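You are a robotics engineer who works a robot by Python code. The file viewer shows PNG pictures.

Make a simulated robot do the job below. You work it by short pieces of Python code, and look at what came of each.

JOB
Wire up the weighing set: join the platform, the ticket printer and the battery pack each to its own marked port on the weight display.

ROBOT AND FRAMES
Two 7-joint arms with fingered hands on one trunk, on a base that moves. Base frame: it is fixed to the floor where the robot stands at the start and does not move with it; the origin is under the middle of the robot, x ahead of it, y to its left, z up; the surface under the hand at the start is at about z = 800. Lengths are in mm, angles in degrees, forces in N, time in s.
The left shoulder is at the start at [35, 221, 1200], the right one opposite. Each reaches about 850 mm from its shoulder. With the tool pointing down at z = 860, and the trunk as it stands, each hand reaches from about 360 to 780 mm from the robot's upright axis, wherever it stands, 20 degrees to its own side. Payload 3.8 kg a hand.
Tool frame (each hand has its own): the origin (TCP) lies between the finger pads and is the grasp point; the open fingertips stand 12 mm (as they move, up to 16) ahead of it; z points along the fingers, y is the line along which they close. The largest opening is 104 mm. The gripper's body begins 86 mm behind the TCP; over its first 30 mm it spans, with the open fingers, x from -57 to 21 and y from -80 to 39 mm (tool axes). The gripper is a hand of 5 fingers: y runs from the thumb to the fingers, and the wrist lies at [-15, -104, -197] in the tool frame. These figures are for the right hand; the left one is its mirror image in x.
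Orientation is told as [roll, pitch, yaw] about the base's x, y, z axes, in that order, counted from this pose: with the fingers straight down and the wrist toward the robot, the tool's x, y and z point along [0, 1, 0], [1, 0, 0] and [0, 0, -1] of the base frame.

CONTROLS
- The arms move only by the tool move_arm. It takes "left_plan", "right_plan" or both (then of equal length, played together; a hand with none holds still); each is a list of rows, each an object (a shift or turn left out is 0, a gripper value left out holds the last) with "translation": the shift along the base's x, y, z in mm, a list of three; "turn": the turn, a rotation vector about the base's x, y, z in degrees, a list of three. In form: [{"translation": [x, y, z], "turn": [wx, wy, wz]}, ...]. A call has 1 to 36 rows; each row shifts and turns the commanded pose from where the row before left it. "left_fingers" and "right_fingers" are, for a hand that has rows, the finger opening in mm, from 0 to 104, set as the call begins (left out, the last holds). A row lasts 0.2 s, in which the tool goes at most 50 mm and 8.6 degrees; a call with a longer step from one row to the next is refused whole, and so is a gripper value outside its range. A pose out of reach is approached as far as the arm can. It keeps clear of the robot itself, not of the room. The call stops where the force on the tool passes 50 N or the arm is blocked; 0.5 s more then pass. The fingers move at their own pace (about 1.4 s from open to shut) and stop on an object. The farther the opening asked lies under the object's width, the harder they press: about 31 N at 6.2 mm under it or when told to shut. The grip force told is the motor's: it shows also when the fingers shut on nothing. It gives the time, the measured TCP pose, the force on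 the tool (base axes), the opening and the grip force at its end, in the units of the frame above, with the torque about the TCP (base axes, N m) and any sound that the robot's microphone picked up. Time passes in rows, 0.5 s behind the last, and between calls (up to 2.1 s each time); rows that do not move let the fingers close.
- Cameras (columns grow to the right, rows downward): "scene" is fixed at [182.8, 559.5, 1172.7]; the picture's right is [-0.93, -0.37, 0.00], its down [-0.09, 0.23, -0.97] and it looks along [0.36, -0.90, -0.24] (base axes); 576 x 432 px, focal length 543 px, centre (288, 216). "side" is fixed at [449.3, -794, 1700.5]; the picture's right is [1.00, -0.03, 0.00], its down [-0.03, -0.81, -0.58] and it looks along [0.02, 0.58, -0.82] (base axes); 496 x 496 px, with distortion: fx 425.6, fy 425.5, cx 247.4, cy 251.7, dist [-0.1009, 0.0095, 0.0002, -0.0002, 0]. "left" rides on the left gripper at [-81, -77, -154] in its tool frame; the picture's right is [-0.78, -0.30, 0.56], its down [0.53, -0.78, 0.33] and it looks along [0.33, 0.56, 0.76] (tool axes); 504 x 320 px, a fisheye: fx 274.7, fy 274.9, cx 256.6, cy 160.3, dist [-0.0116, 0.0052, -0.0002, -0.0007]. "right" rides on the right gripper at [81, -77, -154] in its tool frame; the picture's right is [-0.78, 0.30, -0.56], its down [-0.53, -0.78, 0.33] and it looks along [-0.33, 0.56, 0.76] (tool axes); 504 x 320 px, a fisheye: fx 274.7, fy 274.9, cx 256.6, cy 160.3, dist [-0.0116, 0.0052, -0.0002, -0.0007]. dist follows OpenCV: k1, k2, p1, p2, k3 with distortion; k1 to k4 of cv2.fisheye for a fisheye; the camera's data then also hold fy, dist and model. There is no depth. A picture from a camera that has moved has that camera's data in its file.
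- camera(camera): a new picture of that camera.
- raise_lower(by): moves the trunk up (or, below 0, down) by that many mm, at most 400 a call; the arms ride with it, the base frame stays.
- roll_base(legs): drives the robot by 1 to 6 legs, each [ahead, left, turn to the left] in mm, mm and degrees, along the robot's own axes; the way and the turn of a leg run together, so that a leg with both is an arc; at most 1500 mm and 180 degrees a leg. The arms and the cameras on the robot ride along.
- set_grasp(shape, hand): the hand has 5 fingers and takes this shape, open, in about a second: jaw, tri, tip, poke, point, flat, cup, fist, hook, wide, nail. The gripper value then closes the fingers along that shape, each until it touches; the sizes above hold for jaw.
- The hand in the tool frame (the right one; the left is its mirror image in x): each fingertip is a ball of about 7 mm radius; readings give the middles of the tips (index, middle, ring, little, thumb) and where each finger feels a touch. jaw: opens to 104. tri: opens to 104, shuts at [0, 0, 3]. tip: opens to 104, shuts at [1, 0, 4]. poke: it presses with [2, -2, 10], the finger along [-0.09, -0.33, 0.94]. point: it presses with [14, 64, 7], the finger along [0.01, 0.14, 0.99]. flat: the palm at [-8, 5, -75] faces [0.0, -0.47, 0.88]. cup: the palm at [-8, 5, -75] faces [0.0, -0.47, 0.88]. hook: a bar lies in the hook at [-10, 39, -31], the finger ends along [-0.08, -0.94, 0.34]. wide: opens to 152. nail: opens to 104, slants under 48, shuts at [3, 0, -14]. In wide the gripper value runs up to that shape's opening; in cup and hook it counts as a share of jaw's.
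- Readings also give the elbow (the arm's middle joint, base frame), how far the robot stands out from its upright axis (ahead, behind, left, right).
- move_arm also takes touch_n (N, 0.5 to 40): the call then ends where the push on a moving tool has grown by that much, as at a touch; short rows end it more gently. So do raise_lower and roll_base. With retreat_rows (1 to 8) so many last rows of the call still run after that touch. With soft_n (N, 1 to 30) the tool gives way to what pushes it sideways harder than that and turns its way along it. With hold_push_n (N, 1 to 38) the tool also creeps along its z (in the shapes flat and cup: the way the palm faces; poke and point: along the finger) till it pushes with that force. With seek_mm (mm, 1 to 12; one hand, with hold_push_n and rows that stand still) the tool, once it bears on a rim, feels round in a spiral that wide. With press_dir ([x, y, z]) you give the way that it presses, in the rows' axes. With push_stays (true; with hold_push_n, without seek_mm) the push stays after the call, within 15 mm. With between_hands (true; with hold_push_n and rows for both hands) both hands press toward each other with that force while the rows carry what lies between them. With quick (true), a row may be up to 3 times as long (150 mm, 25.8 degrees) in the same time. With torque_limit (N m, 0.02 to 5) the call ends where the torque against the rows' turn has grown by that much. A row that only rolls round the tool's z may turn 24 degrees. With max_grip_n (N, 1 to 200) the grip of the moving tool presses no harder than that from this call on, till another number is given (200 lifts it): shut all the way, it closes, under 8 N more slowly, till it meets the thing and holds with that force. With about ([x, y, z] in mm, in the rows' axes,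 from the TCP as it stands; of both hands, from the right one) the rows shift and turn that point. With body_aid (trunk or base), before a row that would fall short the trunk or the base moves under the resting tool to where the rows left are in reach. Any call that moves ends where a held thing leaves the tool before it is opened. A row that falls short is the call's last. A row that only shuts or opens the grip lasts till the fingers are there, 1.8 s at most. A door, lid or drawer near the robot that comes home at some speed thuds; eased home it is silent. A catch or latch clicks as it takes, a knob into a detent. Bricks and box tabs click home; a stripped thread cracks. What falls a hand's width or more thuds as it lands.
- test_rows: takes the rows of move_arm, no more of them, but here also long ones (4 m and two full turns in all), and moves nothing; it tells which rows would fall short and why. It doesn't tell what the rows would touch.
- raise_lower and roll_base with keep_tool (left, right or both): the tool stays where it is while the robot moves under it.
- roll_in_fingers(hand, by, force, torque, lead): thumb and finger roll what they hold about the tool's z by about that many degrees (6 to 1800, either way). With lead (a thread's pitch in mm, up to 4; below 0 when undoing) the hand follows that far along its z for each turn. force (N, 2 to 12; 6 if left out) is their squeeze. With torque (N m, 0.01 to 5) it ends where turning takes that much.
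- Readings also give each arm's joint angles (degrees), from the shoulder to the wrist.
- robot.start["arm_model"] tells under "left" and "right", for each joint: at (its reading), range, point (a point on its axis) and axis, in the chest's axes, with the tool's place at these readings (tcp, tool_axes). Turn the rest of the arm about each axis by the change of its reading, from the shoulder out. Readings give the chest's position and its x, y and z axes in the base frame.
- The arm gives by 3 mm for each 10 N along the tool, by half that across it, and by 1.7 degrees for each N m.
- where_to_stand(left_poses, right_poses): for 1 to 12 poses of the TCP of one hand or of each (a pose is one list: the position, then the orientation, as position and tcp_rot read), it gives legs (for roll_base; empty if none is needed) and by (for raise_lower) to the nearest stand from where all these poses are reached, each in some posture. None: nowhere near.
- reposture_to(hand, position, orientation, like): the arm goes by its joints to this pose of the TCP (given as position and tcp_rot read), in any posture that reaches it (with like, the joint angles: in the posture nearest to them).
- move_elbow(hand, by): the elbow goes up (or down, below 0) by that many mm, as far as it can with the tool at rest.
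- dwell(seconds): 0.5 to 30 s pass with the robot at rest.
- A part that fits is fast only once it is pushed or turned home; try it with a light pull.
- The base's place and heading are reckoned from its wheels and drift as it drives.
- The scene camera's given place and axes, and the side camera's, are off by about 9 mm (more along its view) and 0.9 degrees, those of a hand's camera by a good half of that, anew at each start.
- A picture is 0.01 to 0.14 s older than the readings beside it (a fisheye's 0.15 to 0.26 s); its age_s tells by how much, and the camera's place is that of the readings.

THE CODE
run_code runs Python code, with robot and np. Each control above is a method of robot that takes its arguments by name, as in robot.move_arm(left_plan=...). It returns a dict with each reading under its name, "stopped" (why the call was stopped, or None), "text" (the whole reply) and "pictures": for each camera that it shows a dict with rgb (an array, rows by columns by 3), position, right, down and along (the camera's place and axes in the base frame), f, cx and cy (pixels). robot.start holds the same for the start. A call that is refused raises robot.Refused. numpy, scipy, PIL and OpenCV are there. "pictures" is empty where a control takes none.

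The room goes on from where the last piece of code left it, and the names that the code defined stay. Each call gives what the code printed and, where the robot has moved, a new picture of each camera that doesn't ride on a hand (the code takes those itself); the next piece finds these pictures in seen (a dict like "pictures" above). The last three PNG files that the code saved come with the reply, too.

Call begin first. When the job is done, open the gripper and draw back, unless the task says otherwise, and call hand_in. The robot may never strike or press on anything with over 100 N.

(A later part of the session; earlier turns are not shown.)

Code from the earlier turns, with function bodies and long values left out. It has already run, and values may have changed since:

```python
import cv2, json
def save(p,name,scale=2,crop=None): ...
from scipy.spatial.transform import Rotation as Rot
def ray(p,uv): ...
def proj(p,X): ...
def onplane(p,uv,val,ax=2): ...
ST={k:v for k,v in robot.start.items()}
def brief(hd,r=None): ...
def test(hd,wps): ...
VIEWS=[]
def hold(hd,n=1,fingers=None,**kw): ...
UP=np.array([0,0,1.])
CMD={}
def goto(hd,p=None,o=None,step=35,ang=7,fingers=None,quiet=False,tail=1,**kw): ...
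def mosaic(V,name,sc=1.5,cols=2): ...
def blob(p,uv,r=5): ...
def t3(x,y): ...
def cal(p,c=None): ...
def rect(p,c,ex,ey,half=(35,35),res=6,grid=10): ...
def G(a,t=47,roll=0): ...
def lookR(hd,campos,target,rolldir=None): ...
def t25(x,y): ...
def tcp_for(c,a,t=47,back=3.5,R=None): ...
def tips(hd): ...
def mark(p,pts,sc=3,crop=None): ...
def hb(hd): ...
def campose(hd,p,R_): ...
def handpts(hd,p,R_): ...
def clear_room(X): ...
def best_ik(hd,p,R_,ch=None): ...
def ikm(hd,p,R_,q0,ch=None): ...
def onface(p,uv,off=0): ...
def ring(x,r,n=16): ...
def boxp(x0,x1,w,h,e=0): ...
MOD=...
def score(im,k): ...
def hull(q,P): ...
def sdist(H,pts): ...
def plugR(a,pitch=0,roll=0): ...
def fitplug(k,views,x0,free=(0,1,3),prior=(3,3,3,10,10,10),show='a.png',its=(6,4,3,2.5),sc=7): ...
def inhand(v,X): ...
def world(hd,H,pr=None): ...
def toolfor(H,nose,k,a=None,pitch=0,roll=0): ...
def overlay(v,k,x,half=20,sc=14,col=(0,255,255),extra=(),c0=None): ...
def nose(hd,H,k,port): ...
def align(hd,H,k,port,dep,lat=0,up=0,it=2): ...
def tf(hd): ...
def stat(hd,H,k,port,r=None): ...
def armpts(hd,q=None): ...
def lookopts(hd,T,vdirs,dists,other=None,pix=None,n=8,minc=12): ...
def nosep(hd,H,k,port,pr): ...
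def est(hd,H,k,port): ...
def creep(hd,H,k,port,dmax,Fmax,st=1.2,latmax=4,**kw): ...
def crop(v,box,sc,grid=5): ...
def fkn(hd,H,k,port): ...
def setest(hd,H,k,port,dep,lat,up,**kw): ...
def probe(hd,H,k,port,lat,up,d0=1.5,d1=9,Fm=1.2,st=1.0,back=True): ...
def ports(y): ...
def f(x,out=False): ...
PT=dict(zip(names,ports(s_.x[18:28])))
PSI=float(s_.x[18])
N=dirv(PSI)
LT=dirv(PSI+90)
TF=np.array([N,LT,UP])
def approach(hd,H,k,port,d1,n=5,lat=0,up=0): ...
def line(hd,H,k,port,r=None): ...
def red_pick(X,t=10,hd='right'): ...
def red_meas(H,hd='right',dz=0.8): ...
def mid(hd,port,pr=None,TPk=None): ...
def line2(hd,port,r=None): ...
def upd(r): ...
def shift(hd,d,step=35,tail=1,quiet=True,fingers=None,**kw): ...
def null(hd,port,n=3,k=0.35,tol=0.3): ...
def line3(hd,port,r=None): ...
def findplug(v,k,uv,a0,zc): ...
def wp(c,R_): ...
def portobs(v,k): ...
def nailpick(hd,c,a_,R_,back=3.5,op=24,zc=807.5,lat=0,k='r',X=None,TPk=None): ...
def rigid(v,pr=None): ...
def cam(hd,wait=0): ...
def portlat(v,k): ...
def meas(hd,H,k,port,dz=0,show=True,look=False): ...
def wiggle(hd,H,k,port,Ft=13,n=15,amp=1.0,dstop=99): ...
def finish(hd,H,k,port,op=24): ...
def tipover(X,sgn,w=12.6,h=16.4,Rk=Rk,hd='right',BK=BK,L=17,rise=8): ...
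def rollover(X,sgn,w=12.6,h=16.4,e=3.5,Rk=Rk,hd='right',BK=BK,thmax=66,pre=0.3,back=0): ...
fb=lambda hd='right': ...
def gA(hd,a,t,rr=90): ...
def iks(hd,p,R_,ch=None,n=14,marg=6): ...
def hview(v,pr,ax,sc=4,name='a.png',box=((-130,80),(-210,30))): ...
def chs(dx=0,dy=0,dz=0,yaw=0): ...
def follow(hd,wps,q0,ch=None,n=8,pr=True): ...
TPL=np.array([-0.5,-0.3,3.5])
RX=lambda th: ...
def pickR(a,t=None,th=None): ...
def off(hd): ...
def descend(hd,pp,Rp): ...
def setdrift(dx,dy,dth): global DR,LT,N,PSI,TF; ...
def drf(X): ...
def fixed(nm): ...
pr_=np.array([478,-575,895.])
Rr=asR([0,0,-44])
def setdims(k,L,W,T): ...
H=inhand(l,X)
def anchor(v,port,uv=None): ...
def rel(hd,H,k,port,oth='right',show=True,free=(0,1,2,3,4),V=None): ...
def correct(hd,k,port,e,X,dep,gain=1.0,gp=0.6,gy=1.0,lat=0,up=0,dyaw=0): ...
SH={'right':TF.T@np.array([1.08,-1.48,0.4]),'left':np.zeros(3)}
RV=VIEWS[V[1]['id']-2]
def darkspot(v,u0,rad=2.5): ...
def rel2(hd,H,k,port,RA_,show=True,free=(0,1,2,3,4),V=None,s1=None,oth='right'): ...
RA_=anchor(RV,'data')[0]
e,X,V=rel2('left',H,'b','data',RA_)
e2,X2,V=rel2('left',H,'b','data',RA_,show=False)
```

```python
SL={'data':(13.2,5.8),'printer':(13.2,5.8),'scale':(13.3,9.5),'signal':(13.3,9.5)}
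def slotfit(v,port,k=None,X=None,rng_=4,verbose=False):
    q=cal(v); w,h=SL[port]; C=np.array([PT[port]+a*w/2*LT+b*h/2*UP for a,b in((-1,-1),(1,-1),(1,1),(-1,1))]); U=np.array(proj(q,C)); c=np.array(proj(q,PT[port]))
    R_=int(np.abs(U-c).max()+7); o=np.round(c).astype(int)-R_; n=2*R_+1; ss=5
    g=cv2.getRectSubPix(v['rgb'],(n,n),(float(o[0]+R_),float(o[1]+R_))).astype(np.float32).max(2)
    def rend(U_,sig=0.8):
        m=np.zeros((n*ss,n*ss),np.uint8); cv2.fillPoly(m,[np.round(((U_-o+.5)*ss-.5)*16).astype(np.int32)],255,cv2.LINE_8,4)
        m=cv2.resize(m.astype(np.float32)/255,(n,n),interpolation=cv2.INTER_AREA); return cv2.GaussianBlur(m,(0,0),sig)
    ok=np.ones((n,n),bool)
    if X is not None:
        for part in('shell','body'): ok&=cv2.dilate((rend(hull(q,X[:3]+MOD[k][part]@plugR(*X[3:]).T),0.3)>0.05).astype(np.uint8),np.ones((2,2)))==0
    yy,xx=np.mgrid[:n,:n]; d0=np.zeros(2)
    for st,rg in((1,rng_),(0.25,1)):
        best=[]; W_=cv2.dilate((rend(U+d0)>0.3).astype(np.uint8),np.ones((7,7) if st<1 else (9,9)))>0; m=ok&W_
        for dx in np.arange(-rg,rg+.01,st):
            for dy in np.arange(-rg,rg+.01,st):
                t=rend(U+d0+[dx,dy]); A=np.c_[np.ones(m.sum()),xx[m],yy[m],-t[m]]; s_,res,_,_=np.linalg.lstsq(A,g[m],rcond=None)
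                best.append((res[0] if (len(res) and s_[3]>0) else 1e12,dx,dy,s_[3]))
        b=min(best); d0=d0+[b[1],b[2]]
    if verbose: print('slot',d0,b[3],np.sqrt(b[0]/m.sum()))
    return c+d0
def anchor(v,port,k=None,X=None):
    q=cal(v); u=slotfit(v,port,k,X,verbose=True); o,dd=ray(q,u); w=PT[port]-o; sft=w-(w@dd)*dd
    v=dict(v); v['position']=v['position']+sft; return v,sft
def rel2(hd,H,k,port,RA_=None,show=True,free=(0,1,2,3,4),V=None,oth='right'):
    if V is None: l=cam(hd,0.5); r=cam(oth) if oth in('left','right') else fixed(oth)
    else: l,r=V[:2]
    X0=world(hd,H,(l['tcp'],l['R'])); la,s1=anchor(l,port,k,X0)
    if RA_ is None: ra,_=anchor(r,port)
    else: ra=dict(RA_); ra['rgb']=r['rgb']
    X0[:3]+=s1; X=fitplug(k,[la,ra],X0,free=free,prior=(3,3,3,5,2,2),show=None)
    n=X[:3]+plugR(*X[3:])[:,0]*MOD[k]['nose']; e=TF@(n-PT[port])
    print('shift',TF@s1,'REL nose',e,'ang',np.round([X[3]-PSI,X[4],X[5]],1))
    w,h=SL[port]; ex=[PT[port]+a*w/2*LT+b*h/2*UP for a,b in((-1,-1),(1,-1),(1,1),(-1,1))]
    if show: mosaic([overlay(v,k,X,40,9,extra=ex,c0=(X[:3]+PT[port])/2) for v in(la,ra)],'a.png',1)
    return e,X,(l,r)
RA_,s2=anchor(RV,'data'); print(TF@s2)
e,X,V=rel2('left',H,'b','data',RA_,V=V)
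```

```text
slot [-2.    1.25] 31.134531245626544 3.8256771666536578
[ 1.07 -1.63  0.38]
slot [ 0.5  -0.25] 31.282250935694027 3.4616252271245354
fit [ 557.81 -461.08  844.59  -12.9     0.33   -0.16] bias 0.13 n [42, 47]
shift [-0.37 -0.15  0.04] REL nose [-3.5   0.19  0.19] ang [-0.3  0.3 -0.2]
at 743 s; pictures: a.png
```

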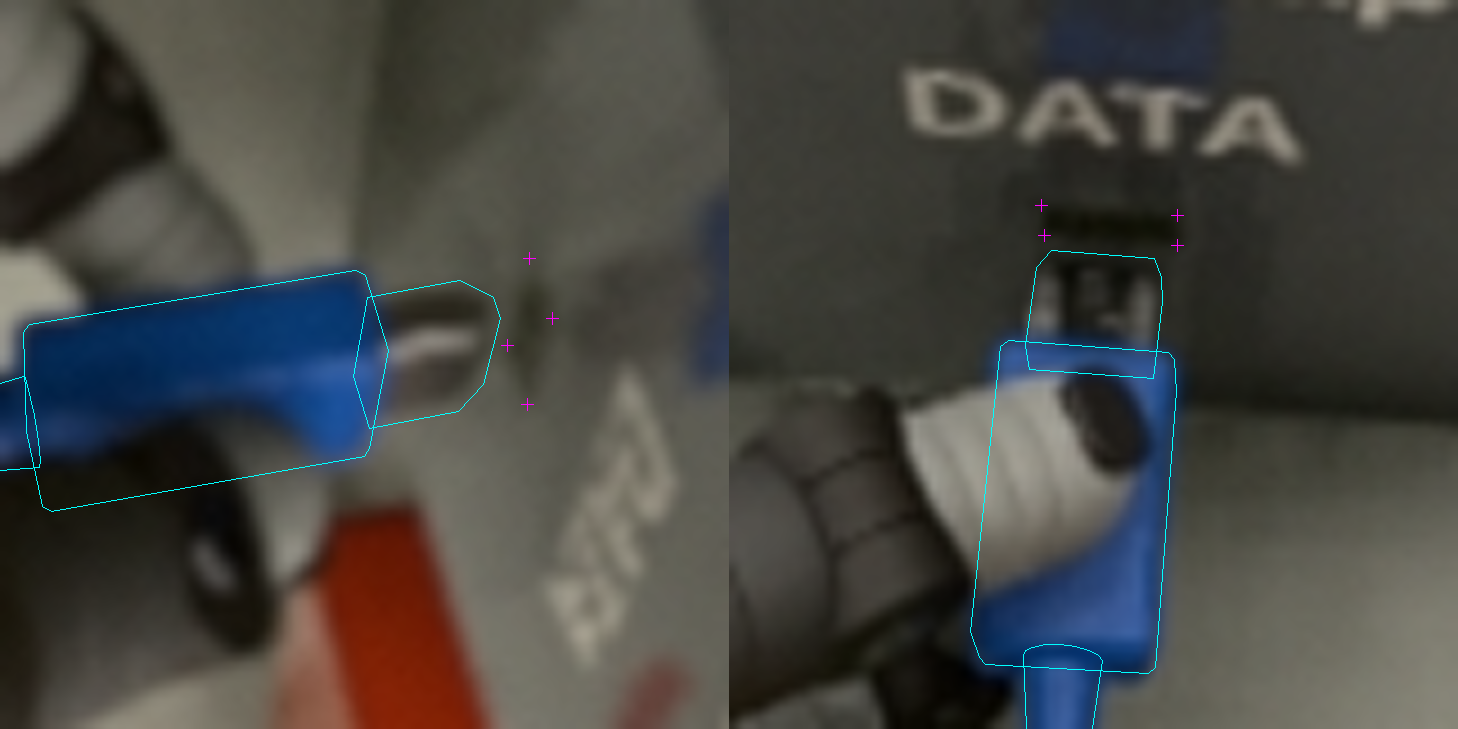

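```python
H=inhand(V[0],X); print(H[0]); port='data'; hd='left'; k='b'
for i in range(12):
    r_=shift(hd,1.0*N,tail=2,max_grip_n=18); line(hd,H,k,port,r_)
    if tf(hd)[0]<-6 or 'snap' in r_['text']: break
def look2(H,k,port,RA_,hd='left',oth='right'):
    l=cam(hd,0.5); r=cam(oth) if oth in('left','right') else fixed(oth); ra=dict(RA_); ra['rgb']=r['rgb']
    X=fitplug(k,[l,ra],world(hd,H,(l['tcp'],l['R'])),free=(0,1,2,3,4),prior=(3,3,3,8,4,2),show=None)
    n=X[:3]+plugR(*X[3:])[:,0]*MOD[k]['nose']; print('nose',TF@(n-PT[port]),'ang',np.round([X[3]-PSI,X[4],X[5]],1),'inhand',inhand(l,X)[0])
    mosaic([overlay(v,k,X,40,9,extra=[PT[port]],c0=(X[:3]+PT[port])/2) for v in(l,ra)],'a.png',1); return X
X=look2(H,k,port,RA_)
```

```text
[ 1.18 -1.79  8.33]
  fk [-2.9  -0.38 -0.09] F [ 0.05 -0.15  0.16] w 4.4 g 7.3 i [-0.6, 6.7, 3.4] [-1.4, 3.1, 3.9] t [-0.1, -11.8, 3.0] [0.1, -6.9, 3.7]  
  fk [-1.34 -1.52 -0.14] F [ 0.19  0.1  -0.06] w 4.4 g 8.4 i [-0.3, 8.3, 4.1] [-1.2, 3.2, 3.7] t [-0.1, -11.8, 3.0] [0.0, -7.0, 3.4]  
  fk [-1.46 -1.44 -0.14] F [-0.09 -0.12 -0.12] w 4.4 g 8.0 i [-0.3, 8.3, 4.1] [-1.1, 3.6, 3.9] t [-0.1, -11.8, 3.0] [-0.4, -7.2, 3.2]  
  fk [ 0.69 -1.73  0.08] F [ 0.42 -0.03 -0.18] w 4.4 g 8.9 i [-0.3, 8.3, 4.1] [-1.1, 3.1, 4.2] t [-0.1, -11.8, 3.0] [0.7, -7.1, 3.2]  
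  fk [ 0.63 -1.44 -0.51] F [-0.05  0.01 -0.26] w 4.2 g 7.8 i [-0.3, 8.3, 4.1] [-0.3, 3.1, 3.5] t [-0.1, -11.8, 3.0] [-0.4, -7.0, 2.9]  
  fk [ 1.2  -0.82 -0.76] F [-0.63 -0.01  0.11] w 4.2 g 8.2 i [-0.3, 8.3, 4.1] [-0.5, 2.9, 4.5] t [0.6, -11.4, 3.1] [-0.2, -6.7, 2.3]  
  fk [ 3.12  0.51 -0.47] F [-2.34  0.91 -0.83] w 4.2 g 18.3 i [-0.5, 7.5, 3.5] [-0.5, 2.3, 3.9] t [0.6, -11.4, 3.1] [0.6, -7.8, 3.0]  
  fk [3.83 0.67 0.26] F [-2.9   0.95 -1.55] w 4.8 g 18.1 i [-0.5, 7.5, 3.5] [-0.9, 3.1, 4.0] t [2.3, -10.6, 2.1] [1.0, -5.9, 3.2]  
  fk [ 3.62 -0.94  0.77] F [-4.58  0.58 -1.3 ] w 5.0 g 17.8 i [-0.5, 7.5, 3.5] [-1.5, 3.5, 4.3] t [1.3, -11.4, 2.5] [0.0, -5.2, 3.7]  
  fk [4.03 0.3  0.11] F [-5.59  1.28 -0.96] w 5.0 g 18.6 i [-0.5, 7.5, 3.5] [-0.8, 2.6, 4.0] t [1.3, -11.4, 2.5] [1.2, -5.7, 2.4]  
  fk [ 4.79  0.07 -0.17] F [-5.47  0.86 -1.1 ] w 5.0 g 18.6 i [-0.5, 7.5, 3.5] [-1.5, 4.0, 4.3] t [1.3, -11.4, 2.5] [1.5, -5.4, 1.3]  
  fk [ 5.29  0.05 -0.35] F [-6.81  1.42 -0.39] w 5.3 g 18.4 i [-0.5, 7.5, 3.5] [-1.0, 4.5, 4.1] t [1.7, -11.3, 1.7] [0.6, -6.5, 2.5]  
fit [ 564.52 -461.62  843.32  -16.23    3.09   -0.22] bias 0.14 n [41, 47]
nose [ 3.09 -0.24  0.04] ang [-3.6  3.1 -0.2] inhand [ 2.48 -1.45  6.97]
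at 753 s; pictures: scene, side, a.png
```

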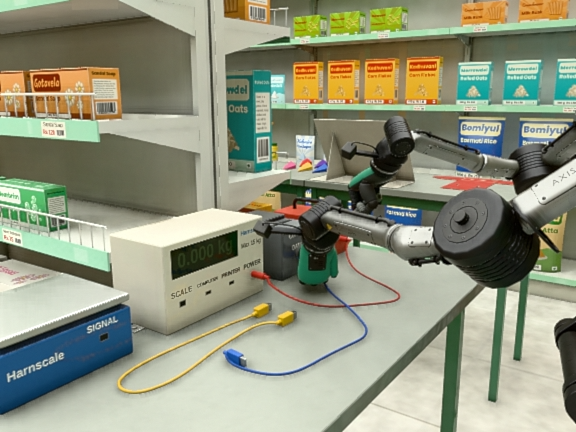

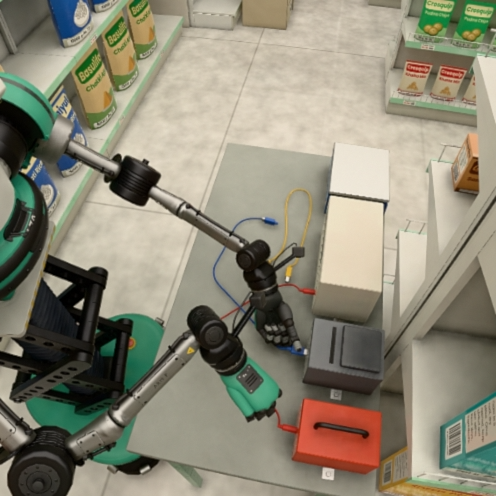

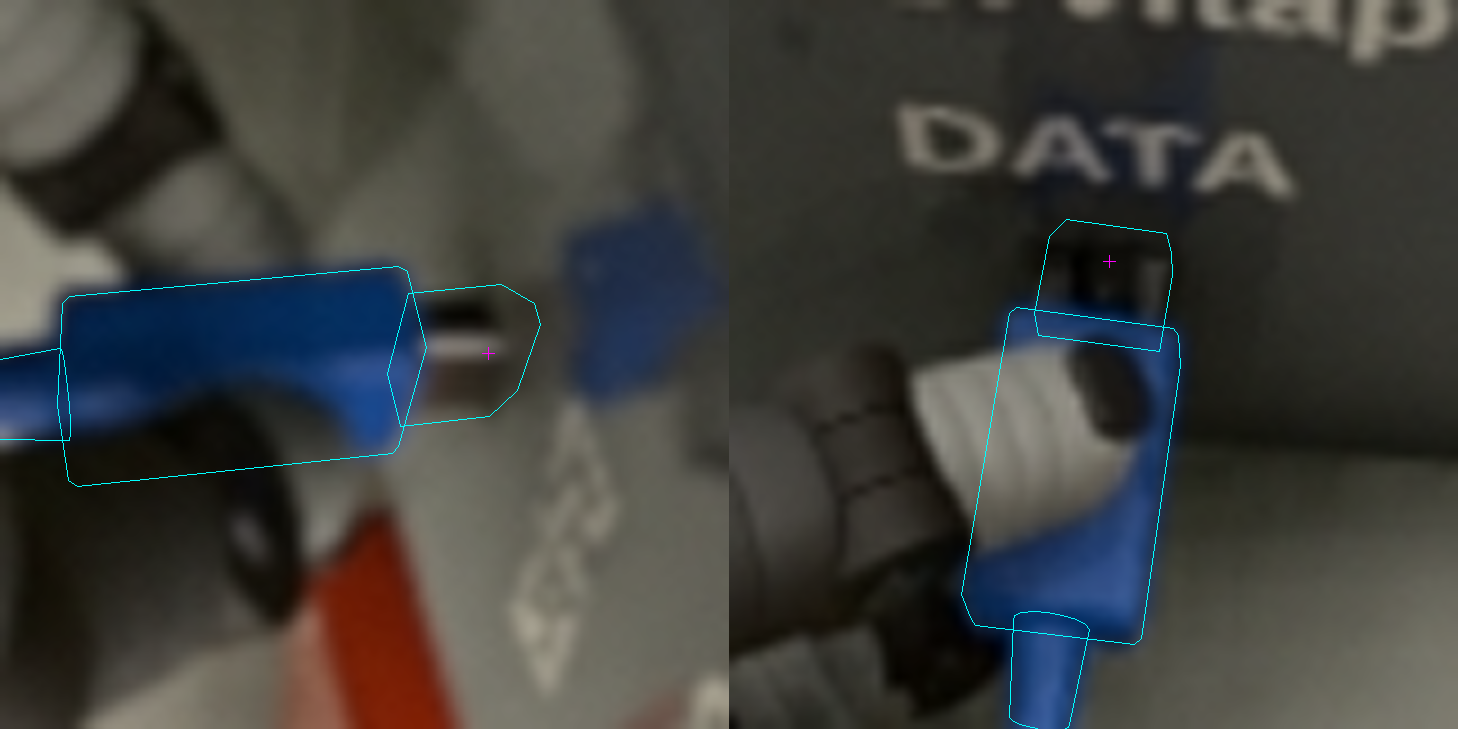

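```python
r_=shift(hd,-1.4*LT+1.1*UP+0.5*N,tail=2); line(hd,H,k,port,r_)
sn=wiggle(hd,H,k,port,Ft=11,n=8,amp=0.7); print(sn)
X=look2(H,k,port,RA_)
```

```text
fk [ 5.49  0.48 -0.09] F [-9.11  2.25 -1.74] w 5.1 g 18.4 i [-0.5, 7.5, 3.5] [-0.8, 4.4, 4.2] t [0.9, -11.5, 2.2] [0.1, -5.6, 3.5]  
  fk [ 5.25 -0.11  0.06] F [-10.55   1.22  -2.28] w 5.1 g 18.3 i [-0.9, 7.2, 3.3] [-0.5, 3.6, 4.4] t [0.9, -11.5, 2.2] [0.7, -6.4, 3.2]  
  fk [ 5.94 -0.09  0.69] F [-11.21   2.59  -1.64] w 5.2 g 18.2 i [-0.9, 7.2, 3.3] [-1.5, 3.4, 3.1] t [0.9, -11.5, 2.2] [1.3, -6.0, 2.8]  
  fk [4.97 0.34 0.14] F [-10.64   3.06  -1.28] w 5.2 g 18.3 i [-0.9, 7.2, 3.3] [-0.9, 3.5, 4.2] t [0.9, -11.5, 2.2] [0.9, -6.5, 3.6]  
  fk [5.52 0.88 0.24] F [-11.94   3.2   -0.29] w 5.1 g 18.2 i [-0.9, 7.2, 3.3] [-0.9, 3.4, 4.5] t [0.9, -11.5, 2.2] [-0.5, -6.5, 3.0]  
  fk [5.57 1.19 0.89] F [-10.18   1.99  -0.15] w 5.1 g 17.9 i [-0.9, 7.2, 3.3] [-0.7, 3.8, 3.7] t [0.1, -11.5, 2.0] [0.0, -6.0, 3.1]  
  fk [5.24 0.32 0.76] F [-10.98   2.68  -1.33] w 5.0 g 17.8 i [-0.9, 7.2, 3.3] [-1.2, 4.1, 4.5] t [0.1, -11.5, 2.0] [-0.4, -5.6, 3.2]  
  fk [ 5.54  0.4  -0.  ] F [-10.05   1.88  -0.2 ] w 5.0 g 18.0 i [-0.9, 7.2, 3.3] [-1.3, 3.3, 3.4] t [0.1, -11.5, 2.0] [-0.9, -5.9, 3.0]  
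  fk [ 5.59 -0.36  0.12] F [-10.61   2.76   1.05] w 5.0 g 18.2 i [-1.7, 7.2, 4.3] [-1.1, 4.1, 2.8] t [0.1, -11.5, 2.0] [0.0, -6.0, 2.9]  
  fk [ 5.52 -0.75  0.15] F [-9.    2.17 -0.39] w 5.0 g 18.3 i [-1.5, 8.1, 3.6] [-1.0, 3.9, 3.5] t [0.1, -11.5, 2.0] [-0.3, -6.6, 3.7]  
False
fit [ 565.83 -462.69  844.07  -14.25    0.07   -0.17] bias 0.1 n [41, 46]
nose [ 4.66 -0.19 -0.44] ang [-1.7  0.1 -0.2] inhand [ 1.78 -1.22  6.75]
at 761 s; pictures: scene, side, a.png
```

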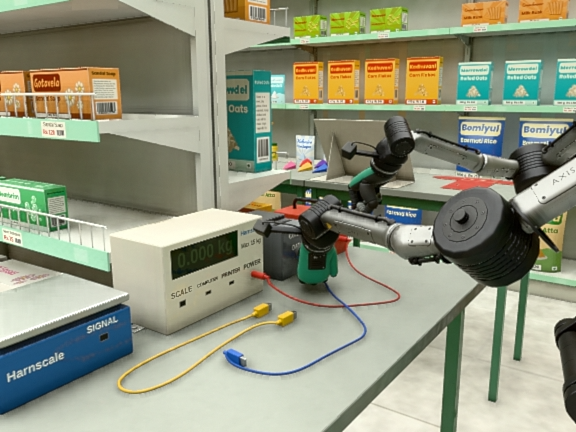

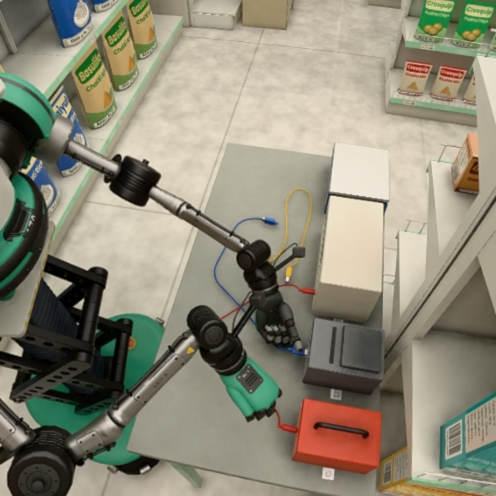

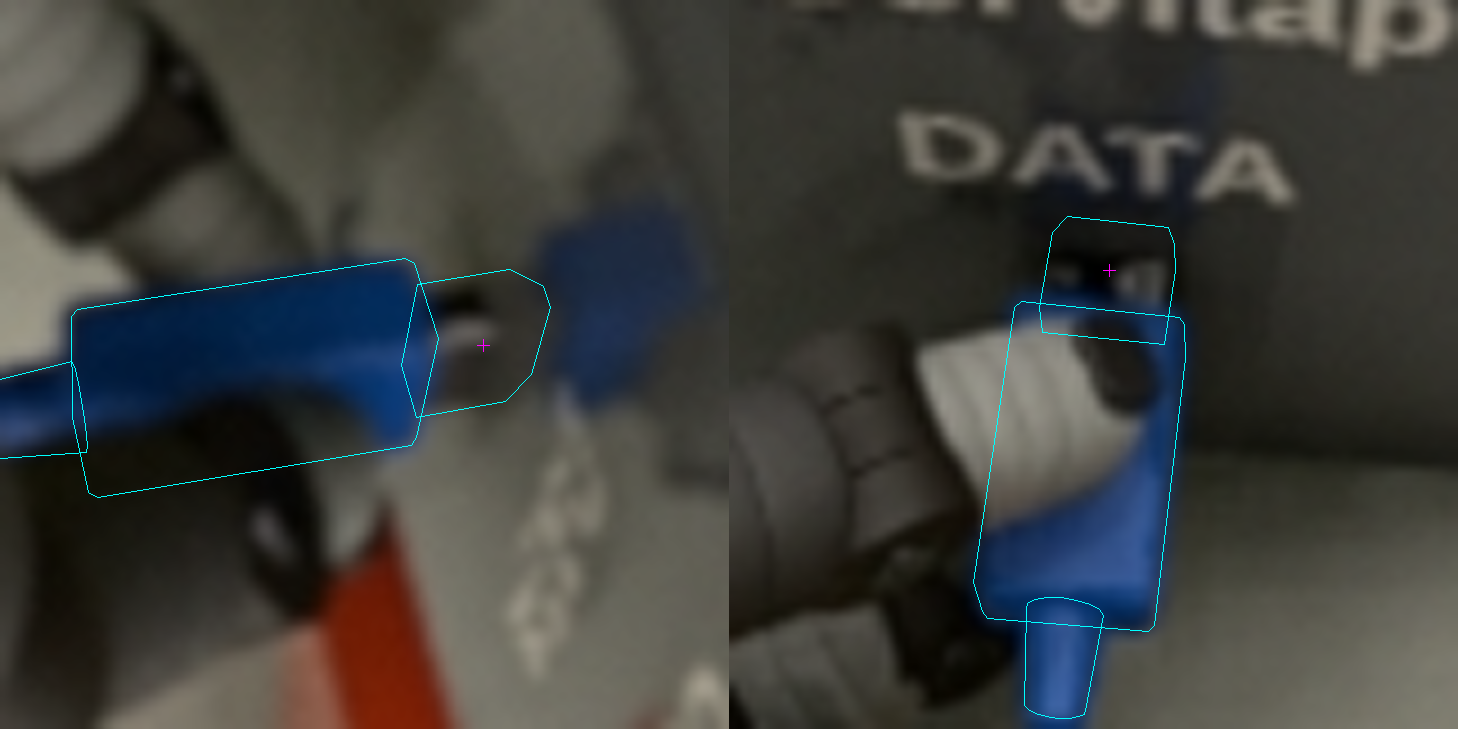

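```python
r_=shift(hd,0.4*LT,tail=2,max_grip_n=23); line(hd,H,k,port,r_)
sn=wiggle(hd,H,k,port,Ft=15,n=9,amp=0.9); print(sn)
X=look2(H,k,port,RA_)
```

```text
fk [ 5.52 -0.75  0.15] F [-9.43  1.92  0.07] w 4.4 g 23.4 i [-0.4, 7.2, 3.2] [-1.1, 4.4, 3.2] t [0.1, -11.5, 2.0] [0.6, -6.1, 3.1]  
  fk [6.53 0.63 0.56] F [-11.41   1.64  -0.47] w 4.4 g 22.9 i [-0.4, 7.2, 3.2] [-1.2, 3.8, 3.0] t [1.2, -10.8, 1.9] [0.6, -5.2, 2.8]  
  fk [7.34 0.38 1.28] F [-13.28   1.92  -1.32] w 4.3 g 23.1 i [-1.2, 8.2, 4.0] [-1.0, 3.1, 4.4] t [1.2, -10.8, 1.9] [-0.1, -6.4, 2.7]  
  fk [8.14 1.18 1.02] F [-14.09   3.2   -0.99] w 4.3 g 22.8 i [-1.2, 8.2, 4.0] [-1.6, 3.9, 4.3] t [1.2, -10.8, 1.9] [0.5, -5.7, 3.1]  
  fk [ 7.64  0.61 -0.52] F [-14.66   2.8    0.21] w 4.3 g 22.4 i [-0.5, 7.3, 4.0] [-1.0, 3.2, 3.1] t [1.2, -10.8, 1.9] [1.1, -6.1, 3.1]  
  fk [7.98 0.61 0.23] F [-14.91   2.51  -0.08] w 4.3 g 22.6 i [-1.2, 7.5, 3.6] [-1.1, 4.2, 3.2] t [1.2, -10.8, 1.9] [0.7, -5.9, 3.0]  
  fk [8.97 0.14 0.19] F [-13.58   2.4   -1.26] w 4.3 g 23.3 i [-1.2, 7.5, 3.6] [-0.5, 3.9, 3.6] t [1.2, -10.8, 1.9] [-0.5, -5.8, 2.6]  
   >> heard: snap
  fk [10.12 -1.11  0.19] F [-10.97   2.77  -0.1 ] w 4.3 g 23.0 i [-0.9, 6.9, 4.1] [-1.3, 4.4, 4.1] t [-0.2, -11.1, 2.5] [0.0, -5.4, 2.9]  ['heard: snap']
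  fk [10.68 -0.27  0.51] F [-9.5   1.66 -0.67] w 4.3 g 22.8 i [-0.9, 6.9, 4.1] [-0.3, 4.2, 4.5] t [-0.2, -11.1, 2.5] [-0.4, -6.4, 2.4]  
True
fit [ 570.28 -463.69  844.29  -14.02   -0.45   -0.19] bias 0.06 n [34, 41]
nose [ 9.23 -0.11 -0.43] ang [-1.4 -0.5 -0.2] inhand [ 2.3  -0.97  6.99]
at 768 s; pictures: scene, side, a.png
```

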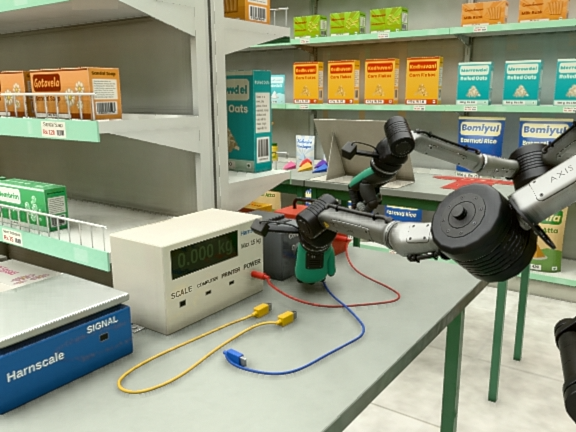

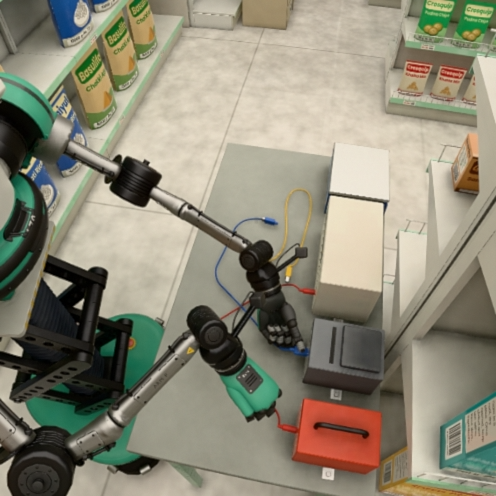

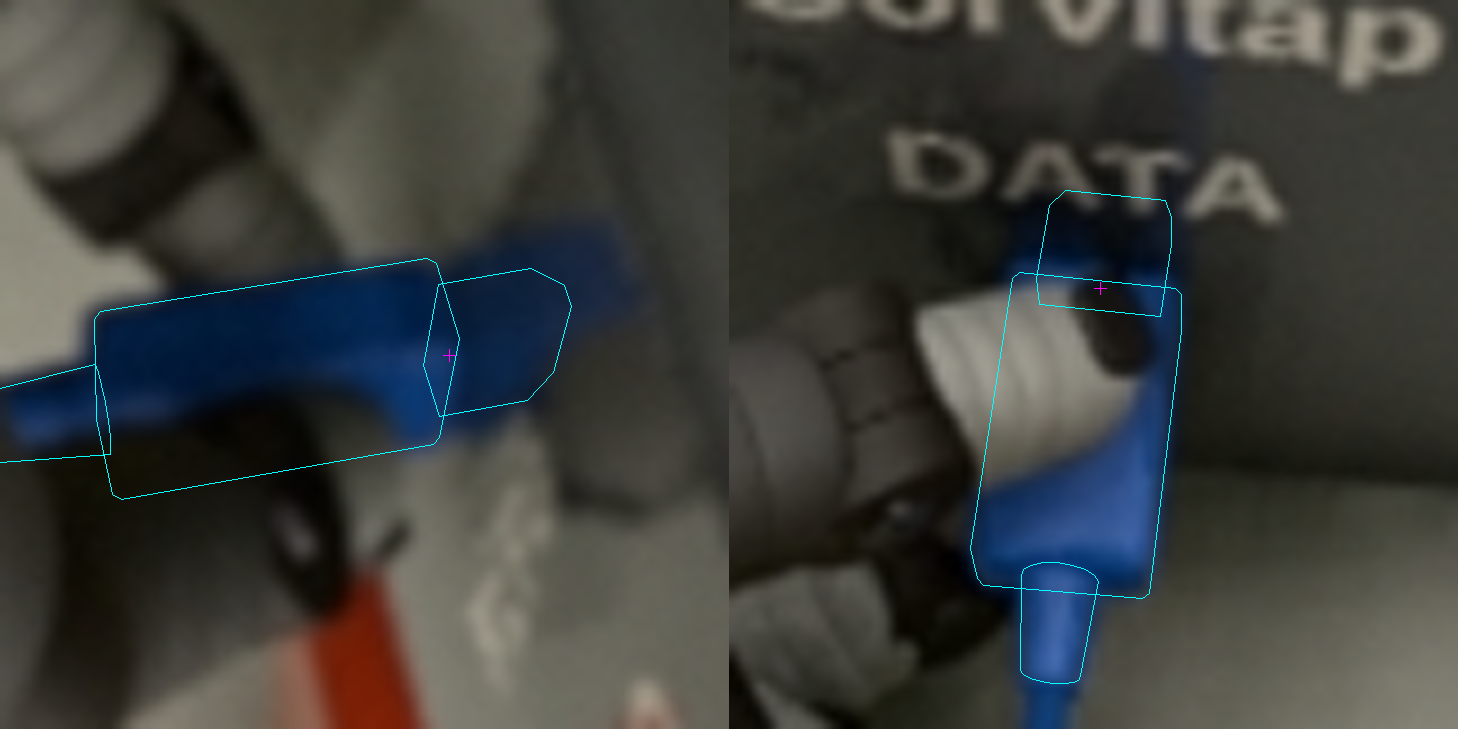

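```python
def release(hd,H,k,port,op,extra=1.5):
    r=shift(hd,extra*N,tail=3); line(hd,H,k,port,r)
    for i in range(8):
        F=tf(hd)
        if F[0]>-2.5: break
        r=shift(hd,-np.clip((-1.0-F[0])*0.33,0.4,2.5)*N+np.clip(.3*F[1],-.6,.6)*LT+np.clip(.3*F[2],-.6,.6)*UP,tail=3); line(hd,H,k,port,r)
    r=hold(hd,4,op); line(hd,H,k,port,r)
    z=CMD[hd][1][:,2].copy(); z[2]=0; z/=np.linalg.norm(z)
    r=shift(hd,-28*z+1*UP,step=5,touch_n=3); print(r['stopped'],tf(hd))
    return r
release(hd,H,k,port,19)
r=cam('right',0.5); l=cam('left'); mosaic([overlay(v,None,PT[port]-15*N,45,8) for v in(l,r)],'a.png',1)
```

```text
fk [10.79 -1.03  1.36] F [-11.43   1.2   -0.86] w 4.3 g 23.3 i [-0.9, 6.9, 4.1] [-0.7, 3.4, 3.5] t [-0.2, -11.1, 2.5] [-0.6, -6.0, 3.5]  
  fk [10.3  -1.19  1.32] F [-6.81  0.63 -0.32] w 4.2 g 22.9 i [-0.9, 6.9, 4.1] [-0.9, 3.8, 4.2] t [-0.2, -11.1, 2.5] [-0.1, -5.0, 2.9]  
  fk [10.95 -0.82  0.83] F [-3.5  -0.06 -0.71] w 4.1 g 23.0 i [-0.9, 6.9, 4.1] [-0.9, 3.4, 3.4] t [-1.0, -11.1, 1.6] [-1.0, -7.0, 2.7]  
  fk [10.39 -1.81  1.1 ] F [-1.86 -0.24 -0.63] w 4.4 g 11.1 i [-0.9, 6.9, 4.1] [-1.1, 3.0, 3.3] t [-0.4, -10.6, 3.1] [-1.1, -7.2, 3.3]  
  fk [10.37 -1.54  0.48] F [-0.32  0.04  0.01] w 18.7 g 0.0 i [0.3, 16.1, 4.3] None t [0.0, -17.9, 2.8] None  
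None [0.92 0.92 0.3 ]
at 776 s; pictures: scene, side, a.png
```

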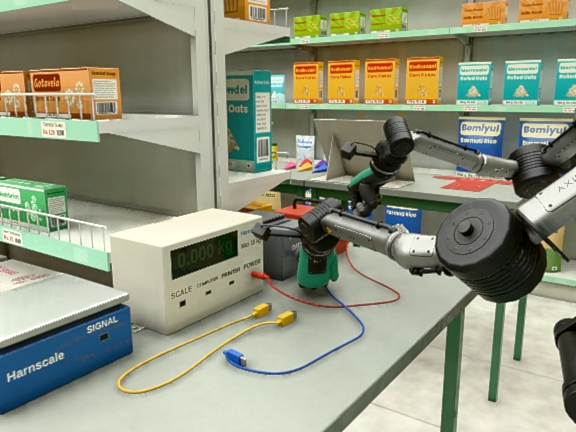

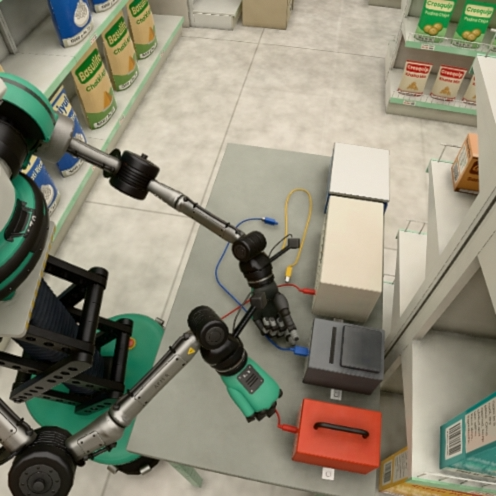

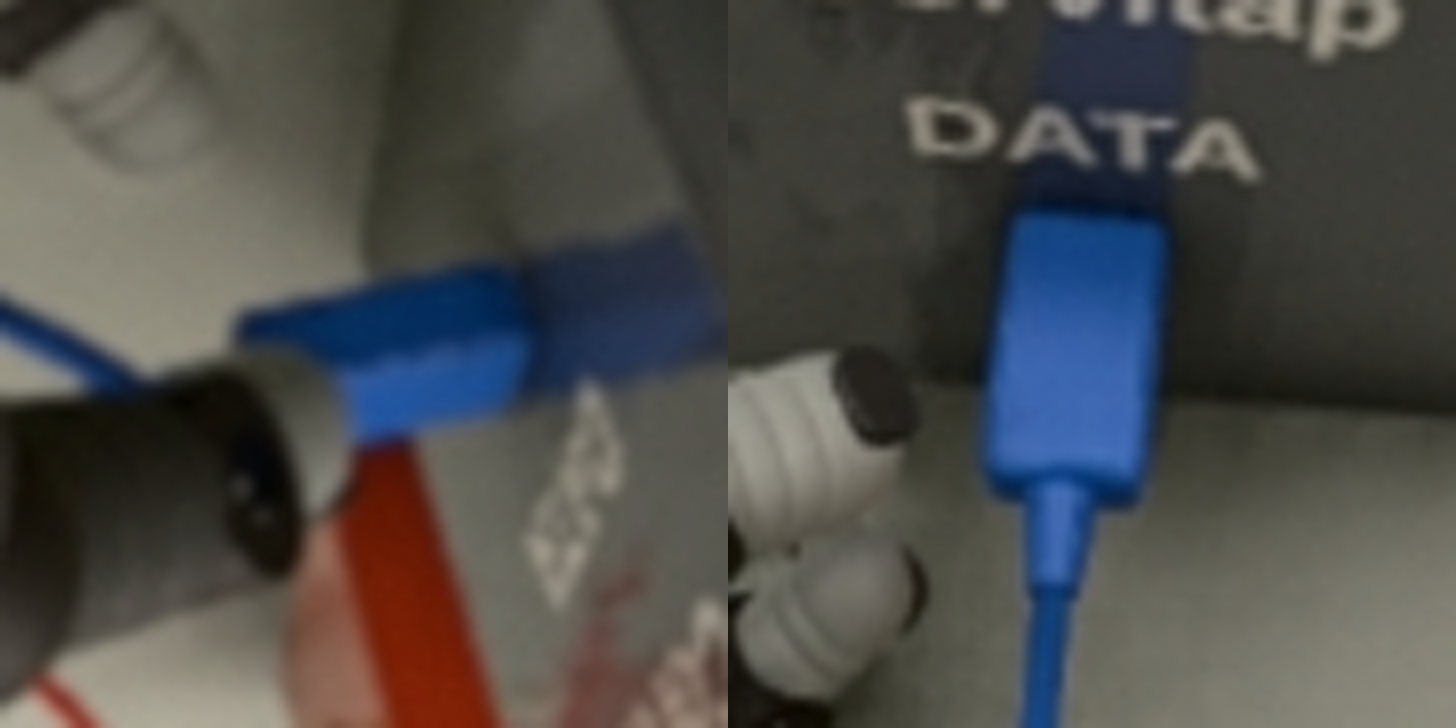

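```python
shift('left',8*LT-12*N+12*UP,step=5,touch_n=3); shift('left',-25*N+110*UP,step=15,touch_n=4)
goto('right',pr_+[-30,-50,100],Rr,step=20,quiet=True); goto('right',[330,-760,1060],[0,0,-30],quiet=True)
Rm=pickR(-100,25); goto('left',[440,-300,1000],Rm,step=20,ang=6,fingers=26)
r_=upd(robot.roll_base(legs=[[12,160,0],[36,165,0]])); CMD['left']=None; CMD['right']=None; print(ST['robot x, y, heading'],r_['stopped']); brief('left'); brief('right')
l=cam('left',0.5); save(l,'l.png',2)
```

```text
left t 790.3 stop None p [439.4, -299.0, 1001.8] rot [-24.9, -5.7, -7.6] F [-0.6, -0.1, -0.2] T [0.0, 0.0, 0.02] w 24.7 g 0.2 q [67.1, 49.1, -66.0, 120.9, 47.9, -60.3, 71.4] el [177.9, 98.8, 1109.4]
[-1.6, 3.7, 0.0] None
left t 793.4 stop None p [489.8, 28.8, 1002.3] rot [-25.0, -5.4, -7.5] F [0.3, 0.0, -0.2] T [-0.03, 0.02, -0.01] w 24.7 g 0.1 q [67.1, 49.1, -66.0, 120.8, 48.0, -60.3, 71.5] el [228.4, 426.8, 1110.7]
right t 793.4 stop None p [379.4, -432.8, 1059.5] rot [0.1, -0.1, -29.9] F [0.6, -0.1, 0.5] T [0.02, -0.01, 0.02] w 0.0 g 0.1 q [-4.4, 57.1, 37.3, 132.1, 48.8, -103.4, 40.2] el [34.4, -471.3, 1052.5]
at 794 s; pictures: scene, side, l.png
```

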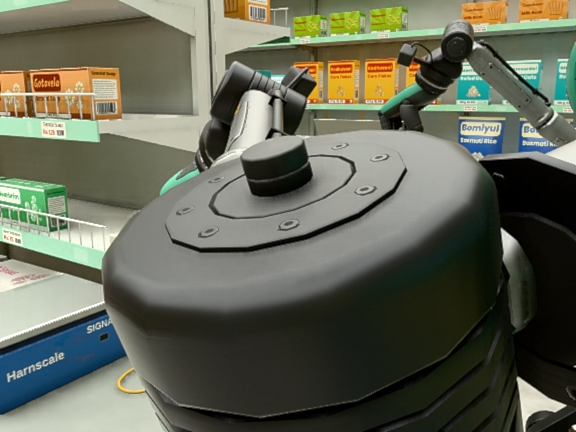

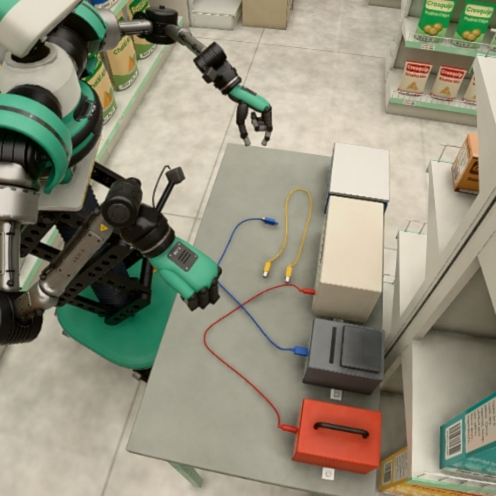

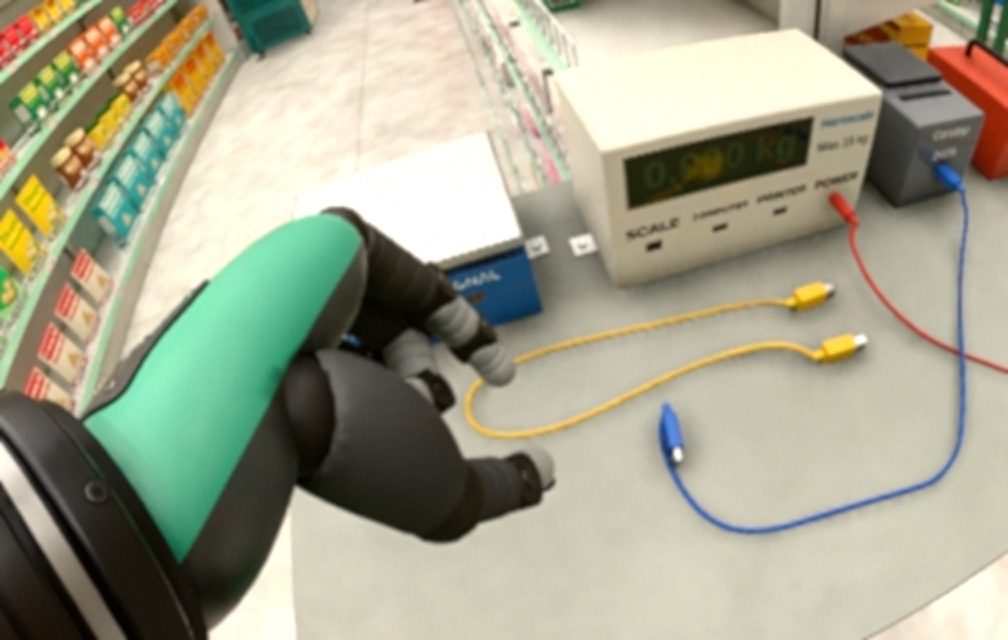

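```python
upd(robot.move_elbow(hand='left',by=-130)); CMD['left']=None; brief('left')
goto('left',[500,-40,930],pickR(-100,15),step=15,tail=2)
l=cam('left',0.5); save(l,'l.png',2)
def reloc(v,ports,guess=None):
    if guess is not None: setdrift(*guess)
    q=cal(v); E=[]
    for k_ in ports:
        u=blob(v,proj(q,PT[k_]),6); x=onplane(q,u,844.5); E.append(x-PT[k_]); print(k_,np.round(u-proj(q,PT[k_]),1),TF@E[-1])
    return np.array(E)
E=reloc(l,['scale','comp','printer'],(0,0,0))
c=np.array([525,-67,808.]); mosaic([overlay(l,None,c,45,9)],'a.png',1,1)
```

```text
left t 795.2 stop None p [489.9, 29.0, 1002.3] rot [-25.1, -5.4, -7.5] F [0.6, 0.4, 0.8] T [-0.01, -0.02, 0.0] w 24.7 g 0.0 q [36.3, 27.1, -31.0, 120.8, 35.6, -79.9, 48.3] el [198.5, 349.3, 983.4]
left t 797.6 stop None p [500.0, -37.3, 930.8] rot [-14.8, -5.8, -8.4] F [-0.1, 1.0, 0.1] T [-0.01, 0.01, -0.03] w 24.7 g 0.0 q [39.2, 17.2, -46.6, 109.8, 17.2, -78.5, 50.8] el [215.1, 291.7, 971.8]
scale [ 0.  -1.2] [ 2.17 -0.73 -0.04]
comp [ 0.1 -1. ] [ 1.71 -0.94 -0.04]
printer [ 0.  -0.8] [ 1.59 -1.   -0.04]
at 798 s; pictures: scene, side, l.png, a.png
```

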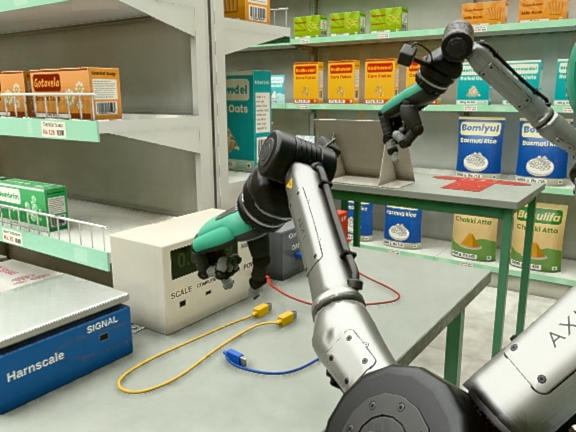

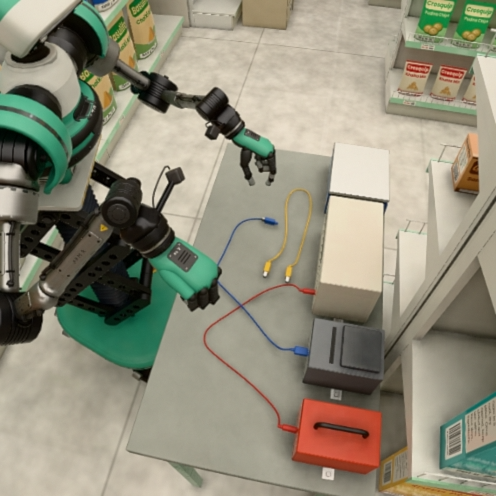

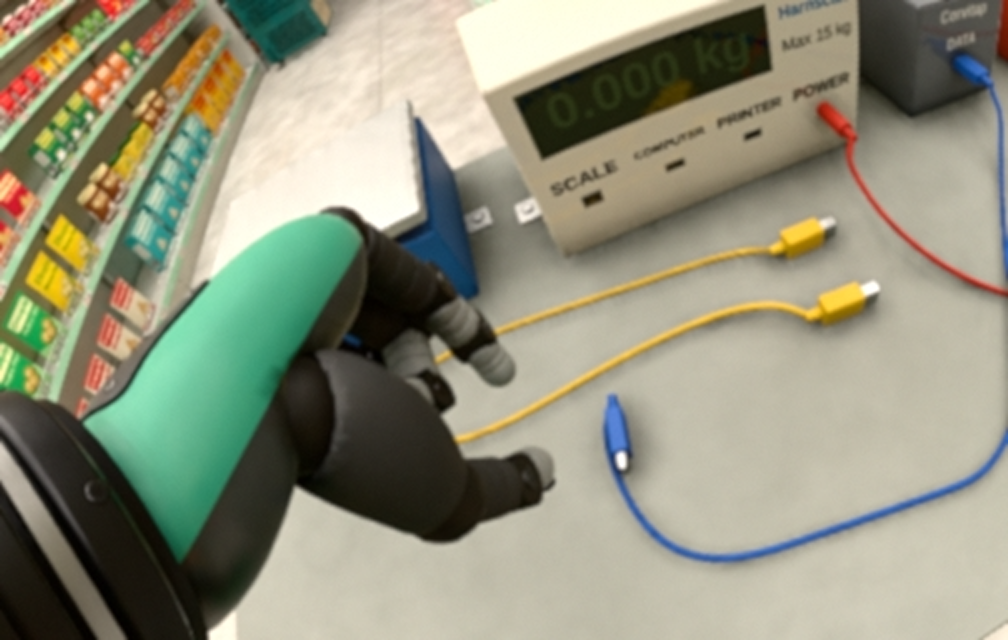

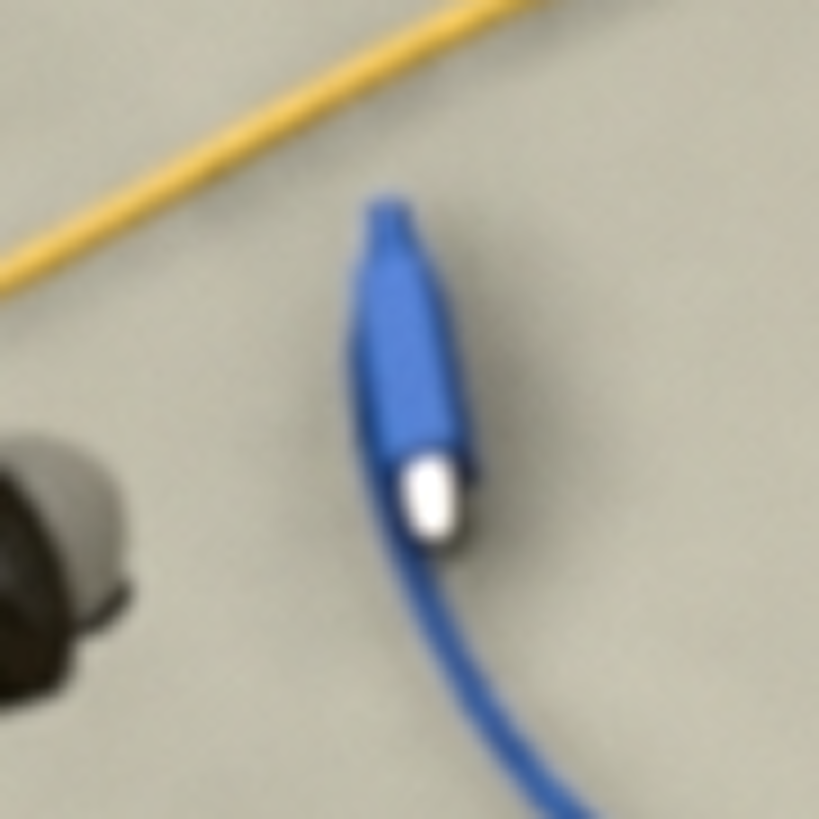

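```python
setdrift(0.9,-1.0,0); s=fixed('scene')
q=cal(l); o=np.round(proj(q,c))-45
a_=onplane(q,o+(np.array([395,265])+.5)/9-.5,816); b_=onplane(q,o+(np.array([428,450])+.5)/9-.5,816); n_=onplane(q,o+(np.array([435,535])+.5)/9-.5,813.8)
print(a_,b_,n_,np.degrees(np.arctan2(*(n_-a_)[1::-1])))
B1=np.r_[(a_+b_)[:2]/2,807.8,np.degrees(np.arctan2(*(n_-a_)[1::-1])),0,90]
B1f=fitplug('b',[l,s],B1,free=(0,1,3),prior=(1.5,1.5,1,4,1,1),show=None)
mosaic([overlay(v,'b',B1f,35,10) for v in(l,s)],'a.png',1)
Rp=pickR(B1f[3],0,3); pp=B1f[:3]-Rp@TPL+[0,0,3]; Rq=pickR(-75,0,3); pq=np.array([445,-205,811])-Rq@TPL
test('left',[(pp+[0,0,80],Rp),(pp,Rp),(pp+[-20,-30,25],pickR(-140,0,3)),(pq+[0,0,20],Rq),(pq,Rq)])
q_=follow('left',[(pp+[0,0,80],Rp),(pp,Rp),(pp+[-20,-30,25],pickR(-140,0,3)),(pq+[0,0,20],Rq),(pq,Rq)],ST['left_joint angles'])
```

```text
[538.56 -74.73 816.  ] [515.21 -65.94 816.  ] [506.35 -61.32 813.8 ] 157.3888529639927
fit [523.16 -66.45 807.8  156.02   0.    90.  ] bias 0.88 n [44, 50]
every row is in reach
left fingertips at the last pose, as now bent (base frame): [[466.0, -201.0, 811.0], [438.0, -200.0, 861.0], [430.0, -184.0, 869.0], [425.0, -173.0, 875.0], [426.0, -212.0, 810.0]]
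   err 0.0 [ 67.   0. -50.  48.  82. -87. -78.] [ 302.  202. 1077.]
   err 0.0 [ 64.  -5. -51.  33.  81. -81. -90.] [ 294.  176. 1068.]
   err 0.0 [ 42.   9. -51.  87.  33. -64.   2.] [227. 245. 978.]
   err 2.5 [ 65. -18. -90.  64.  20. -92.  99.] [ 268.  106. 1063.]
   err 4.0 [ 62. -18. -90.  62.  17. -90.  99.] [ 261.  106. 1052.]
at 798 s; pictures: scene, side, a.png
```

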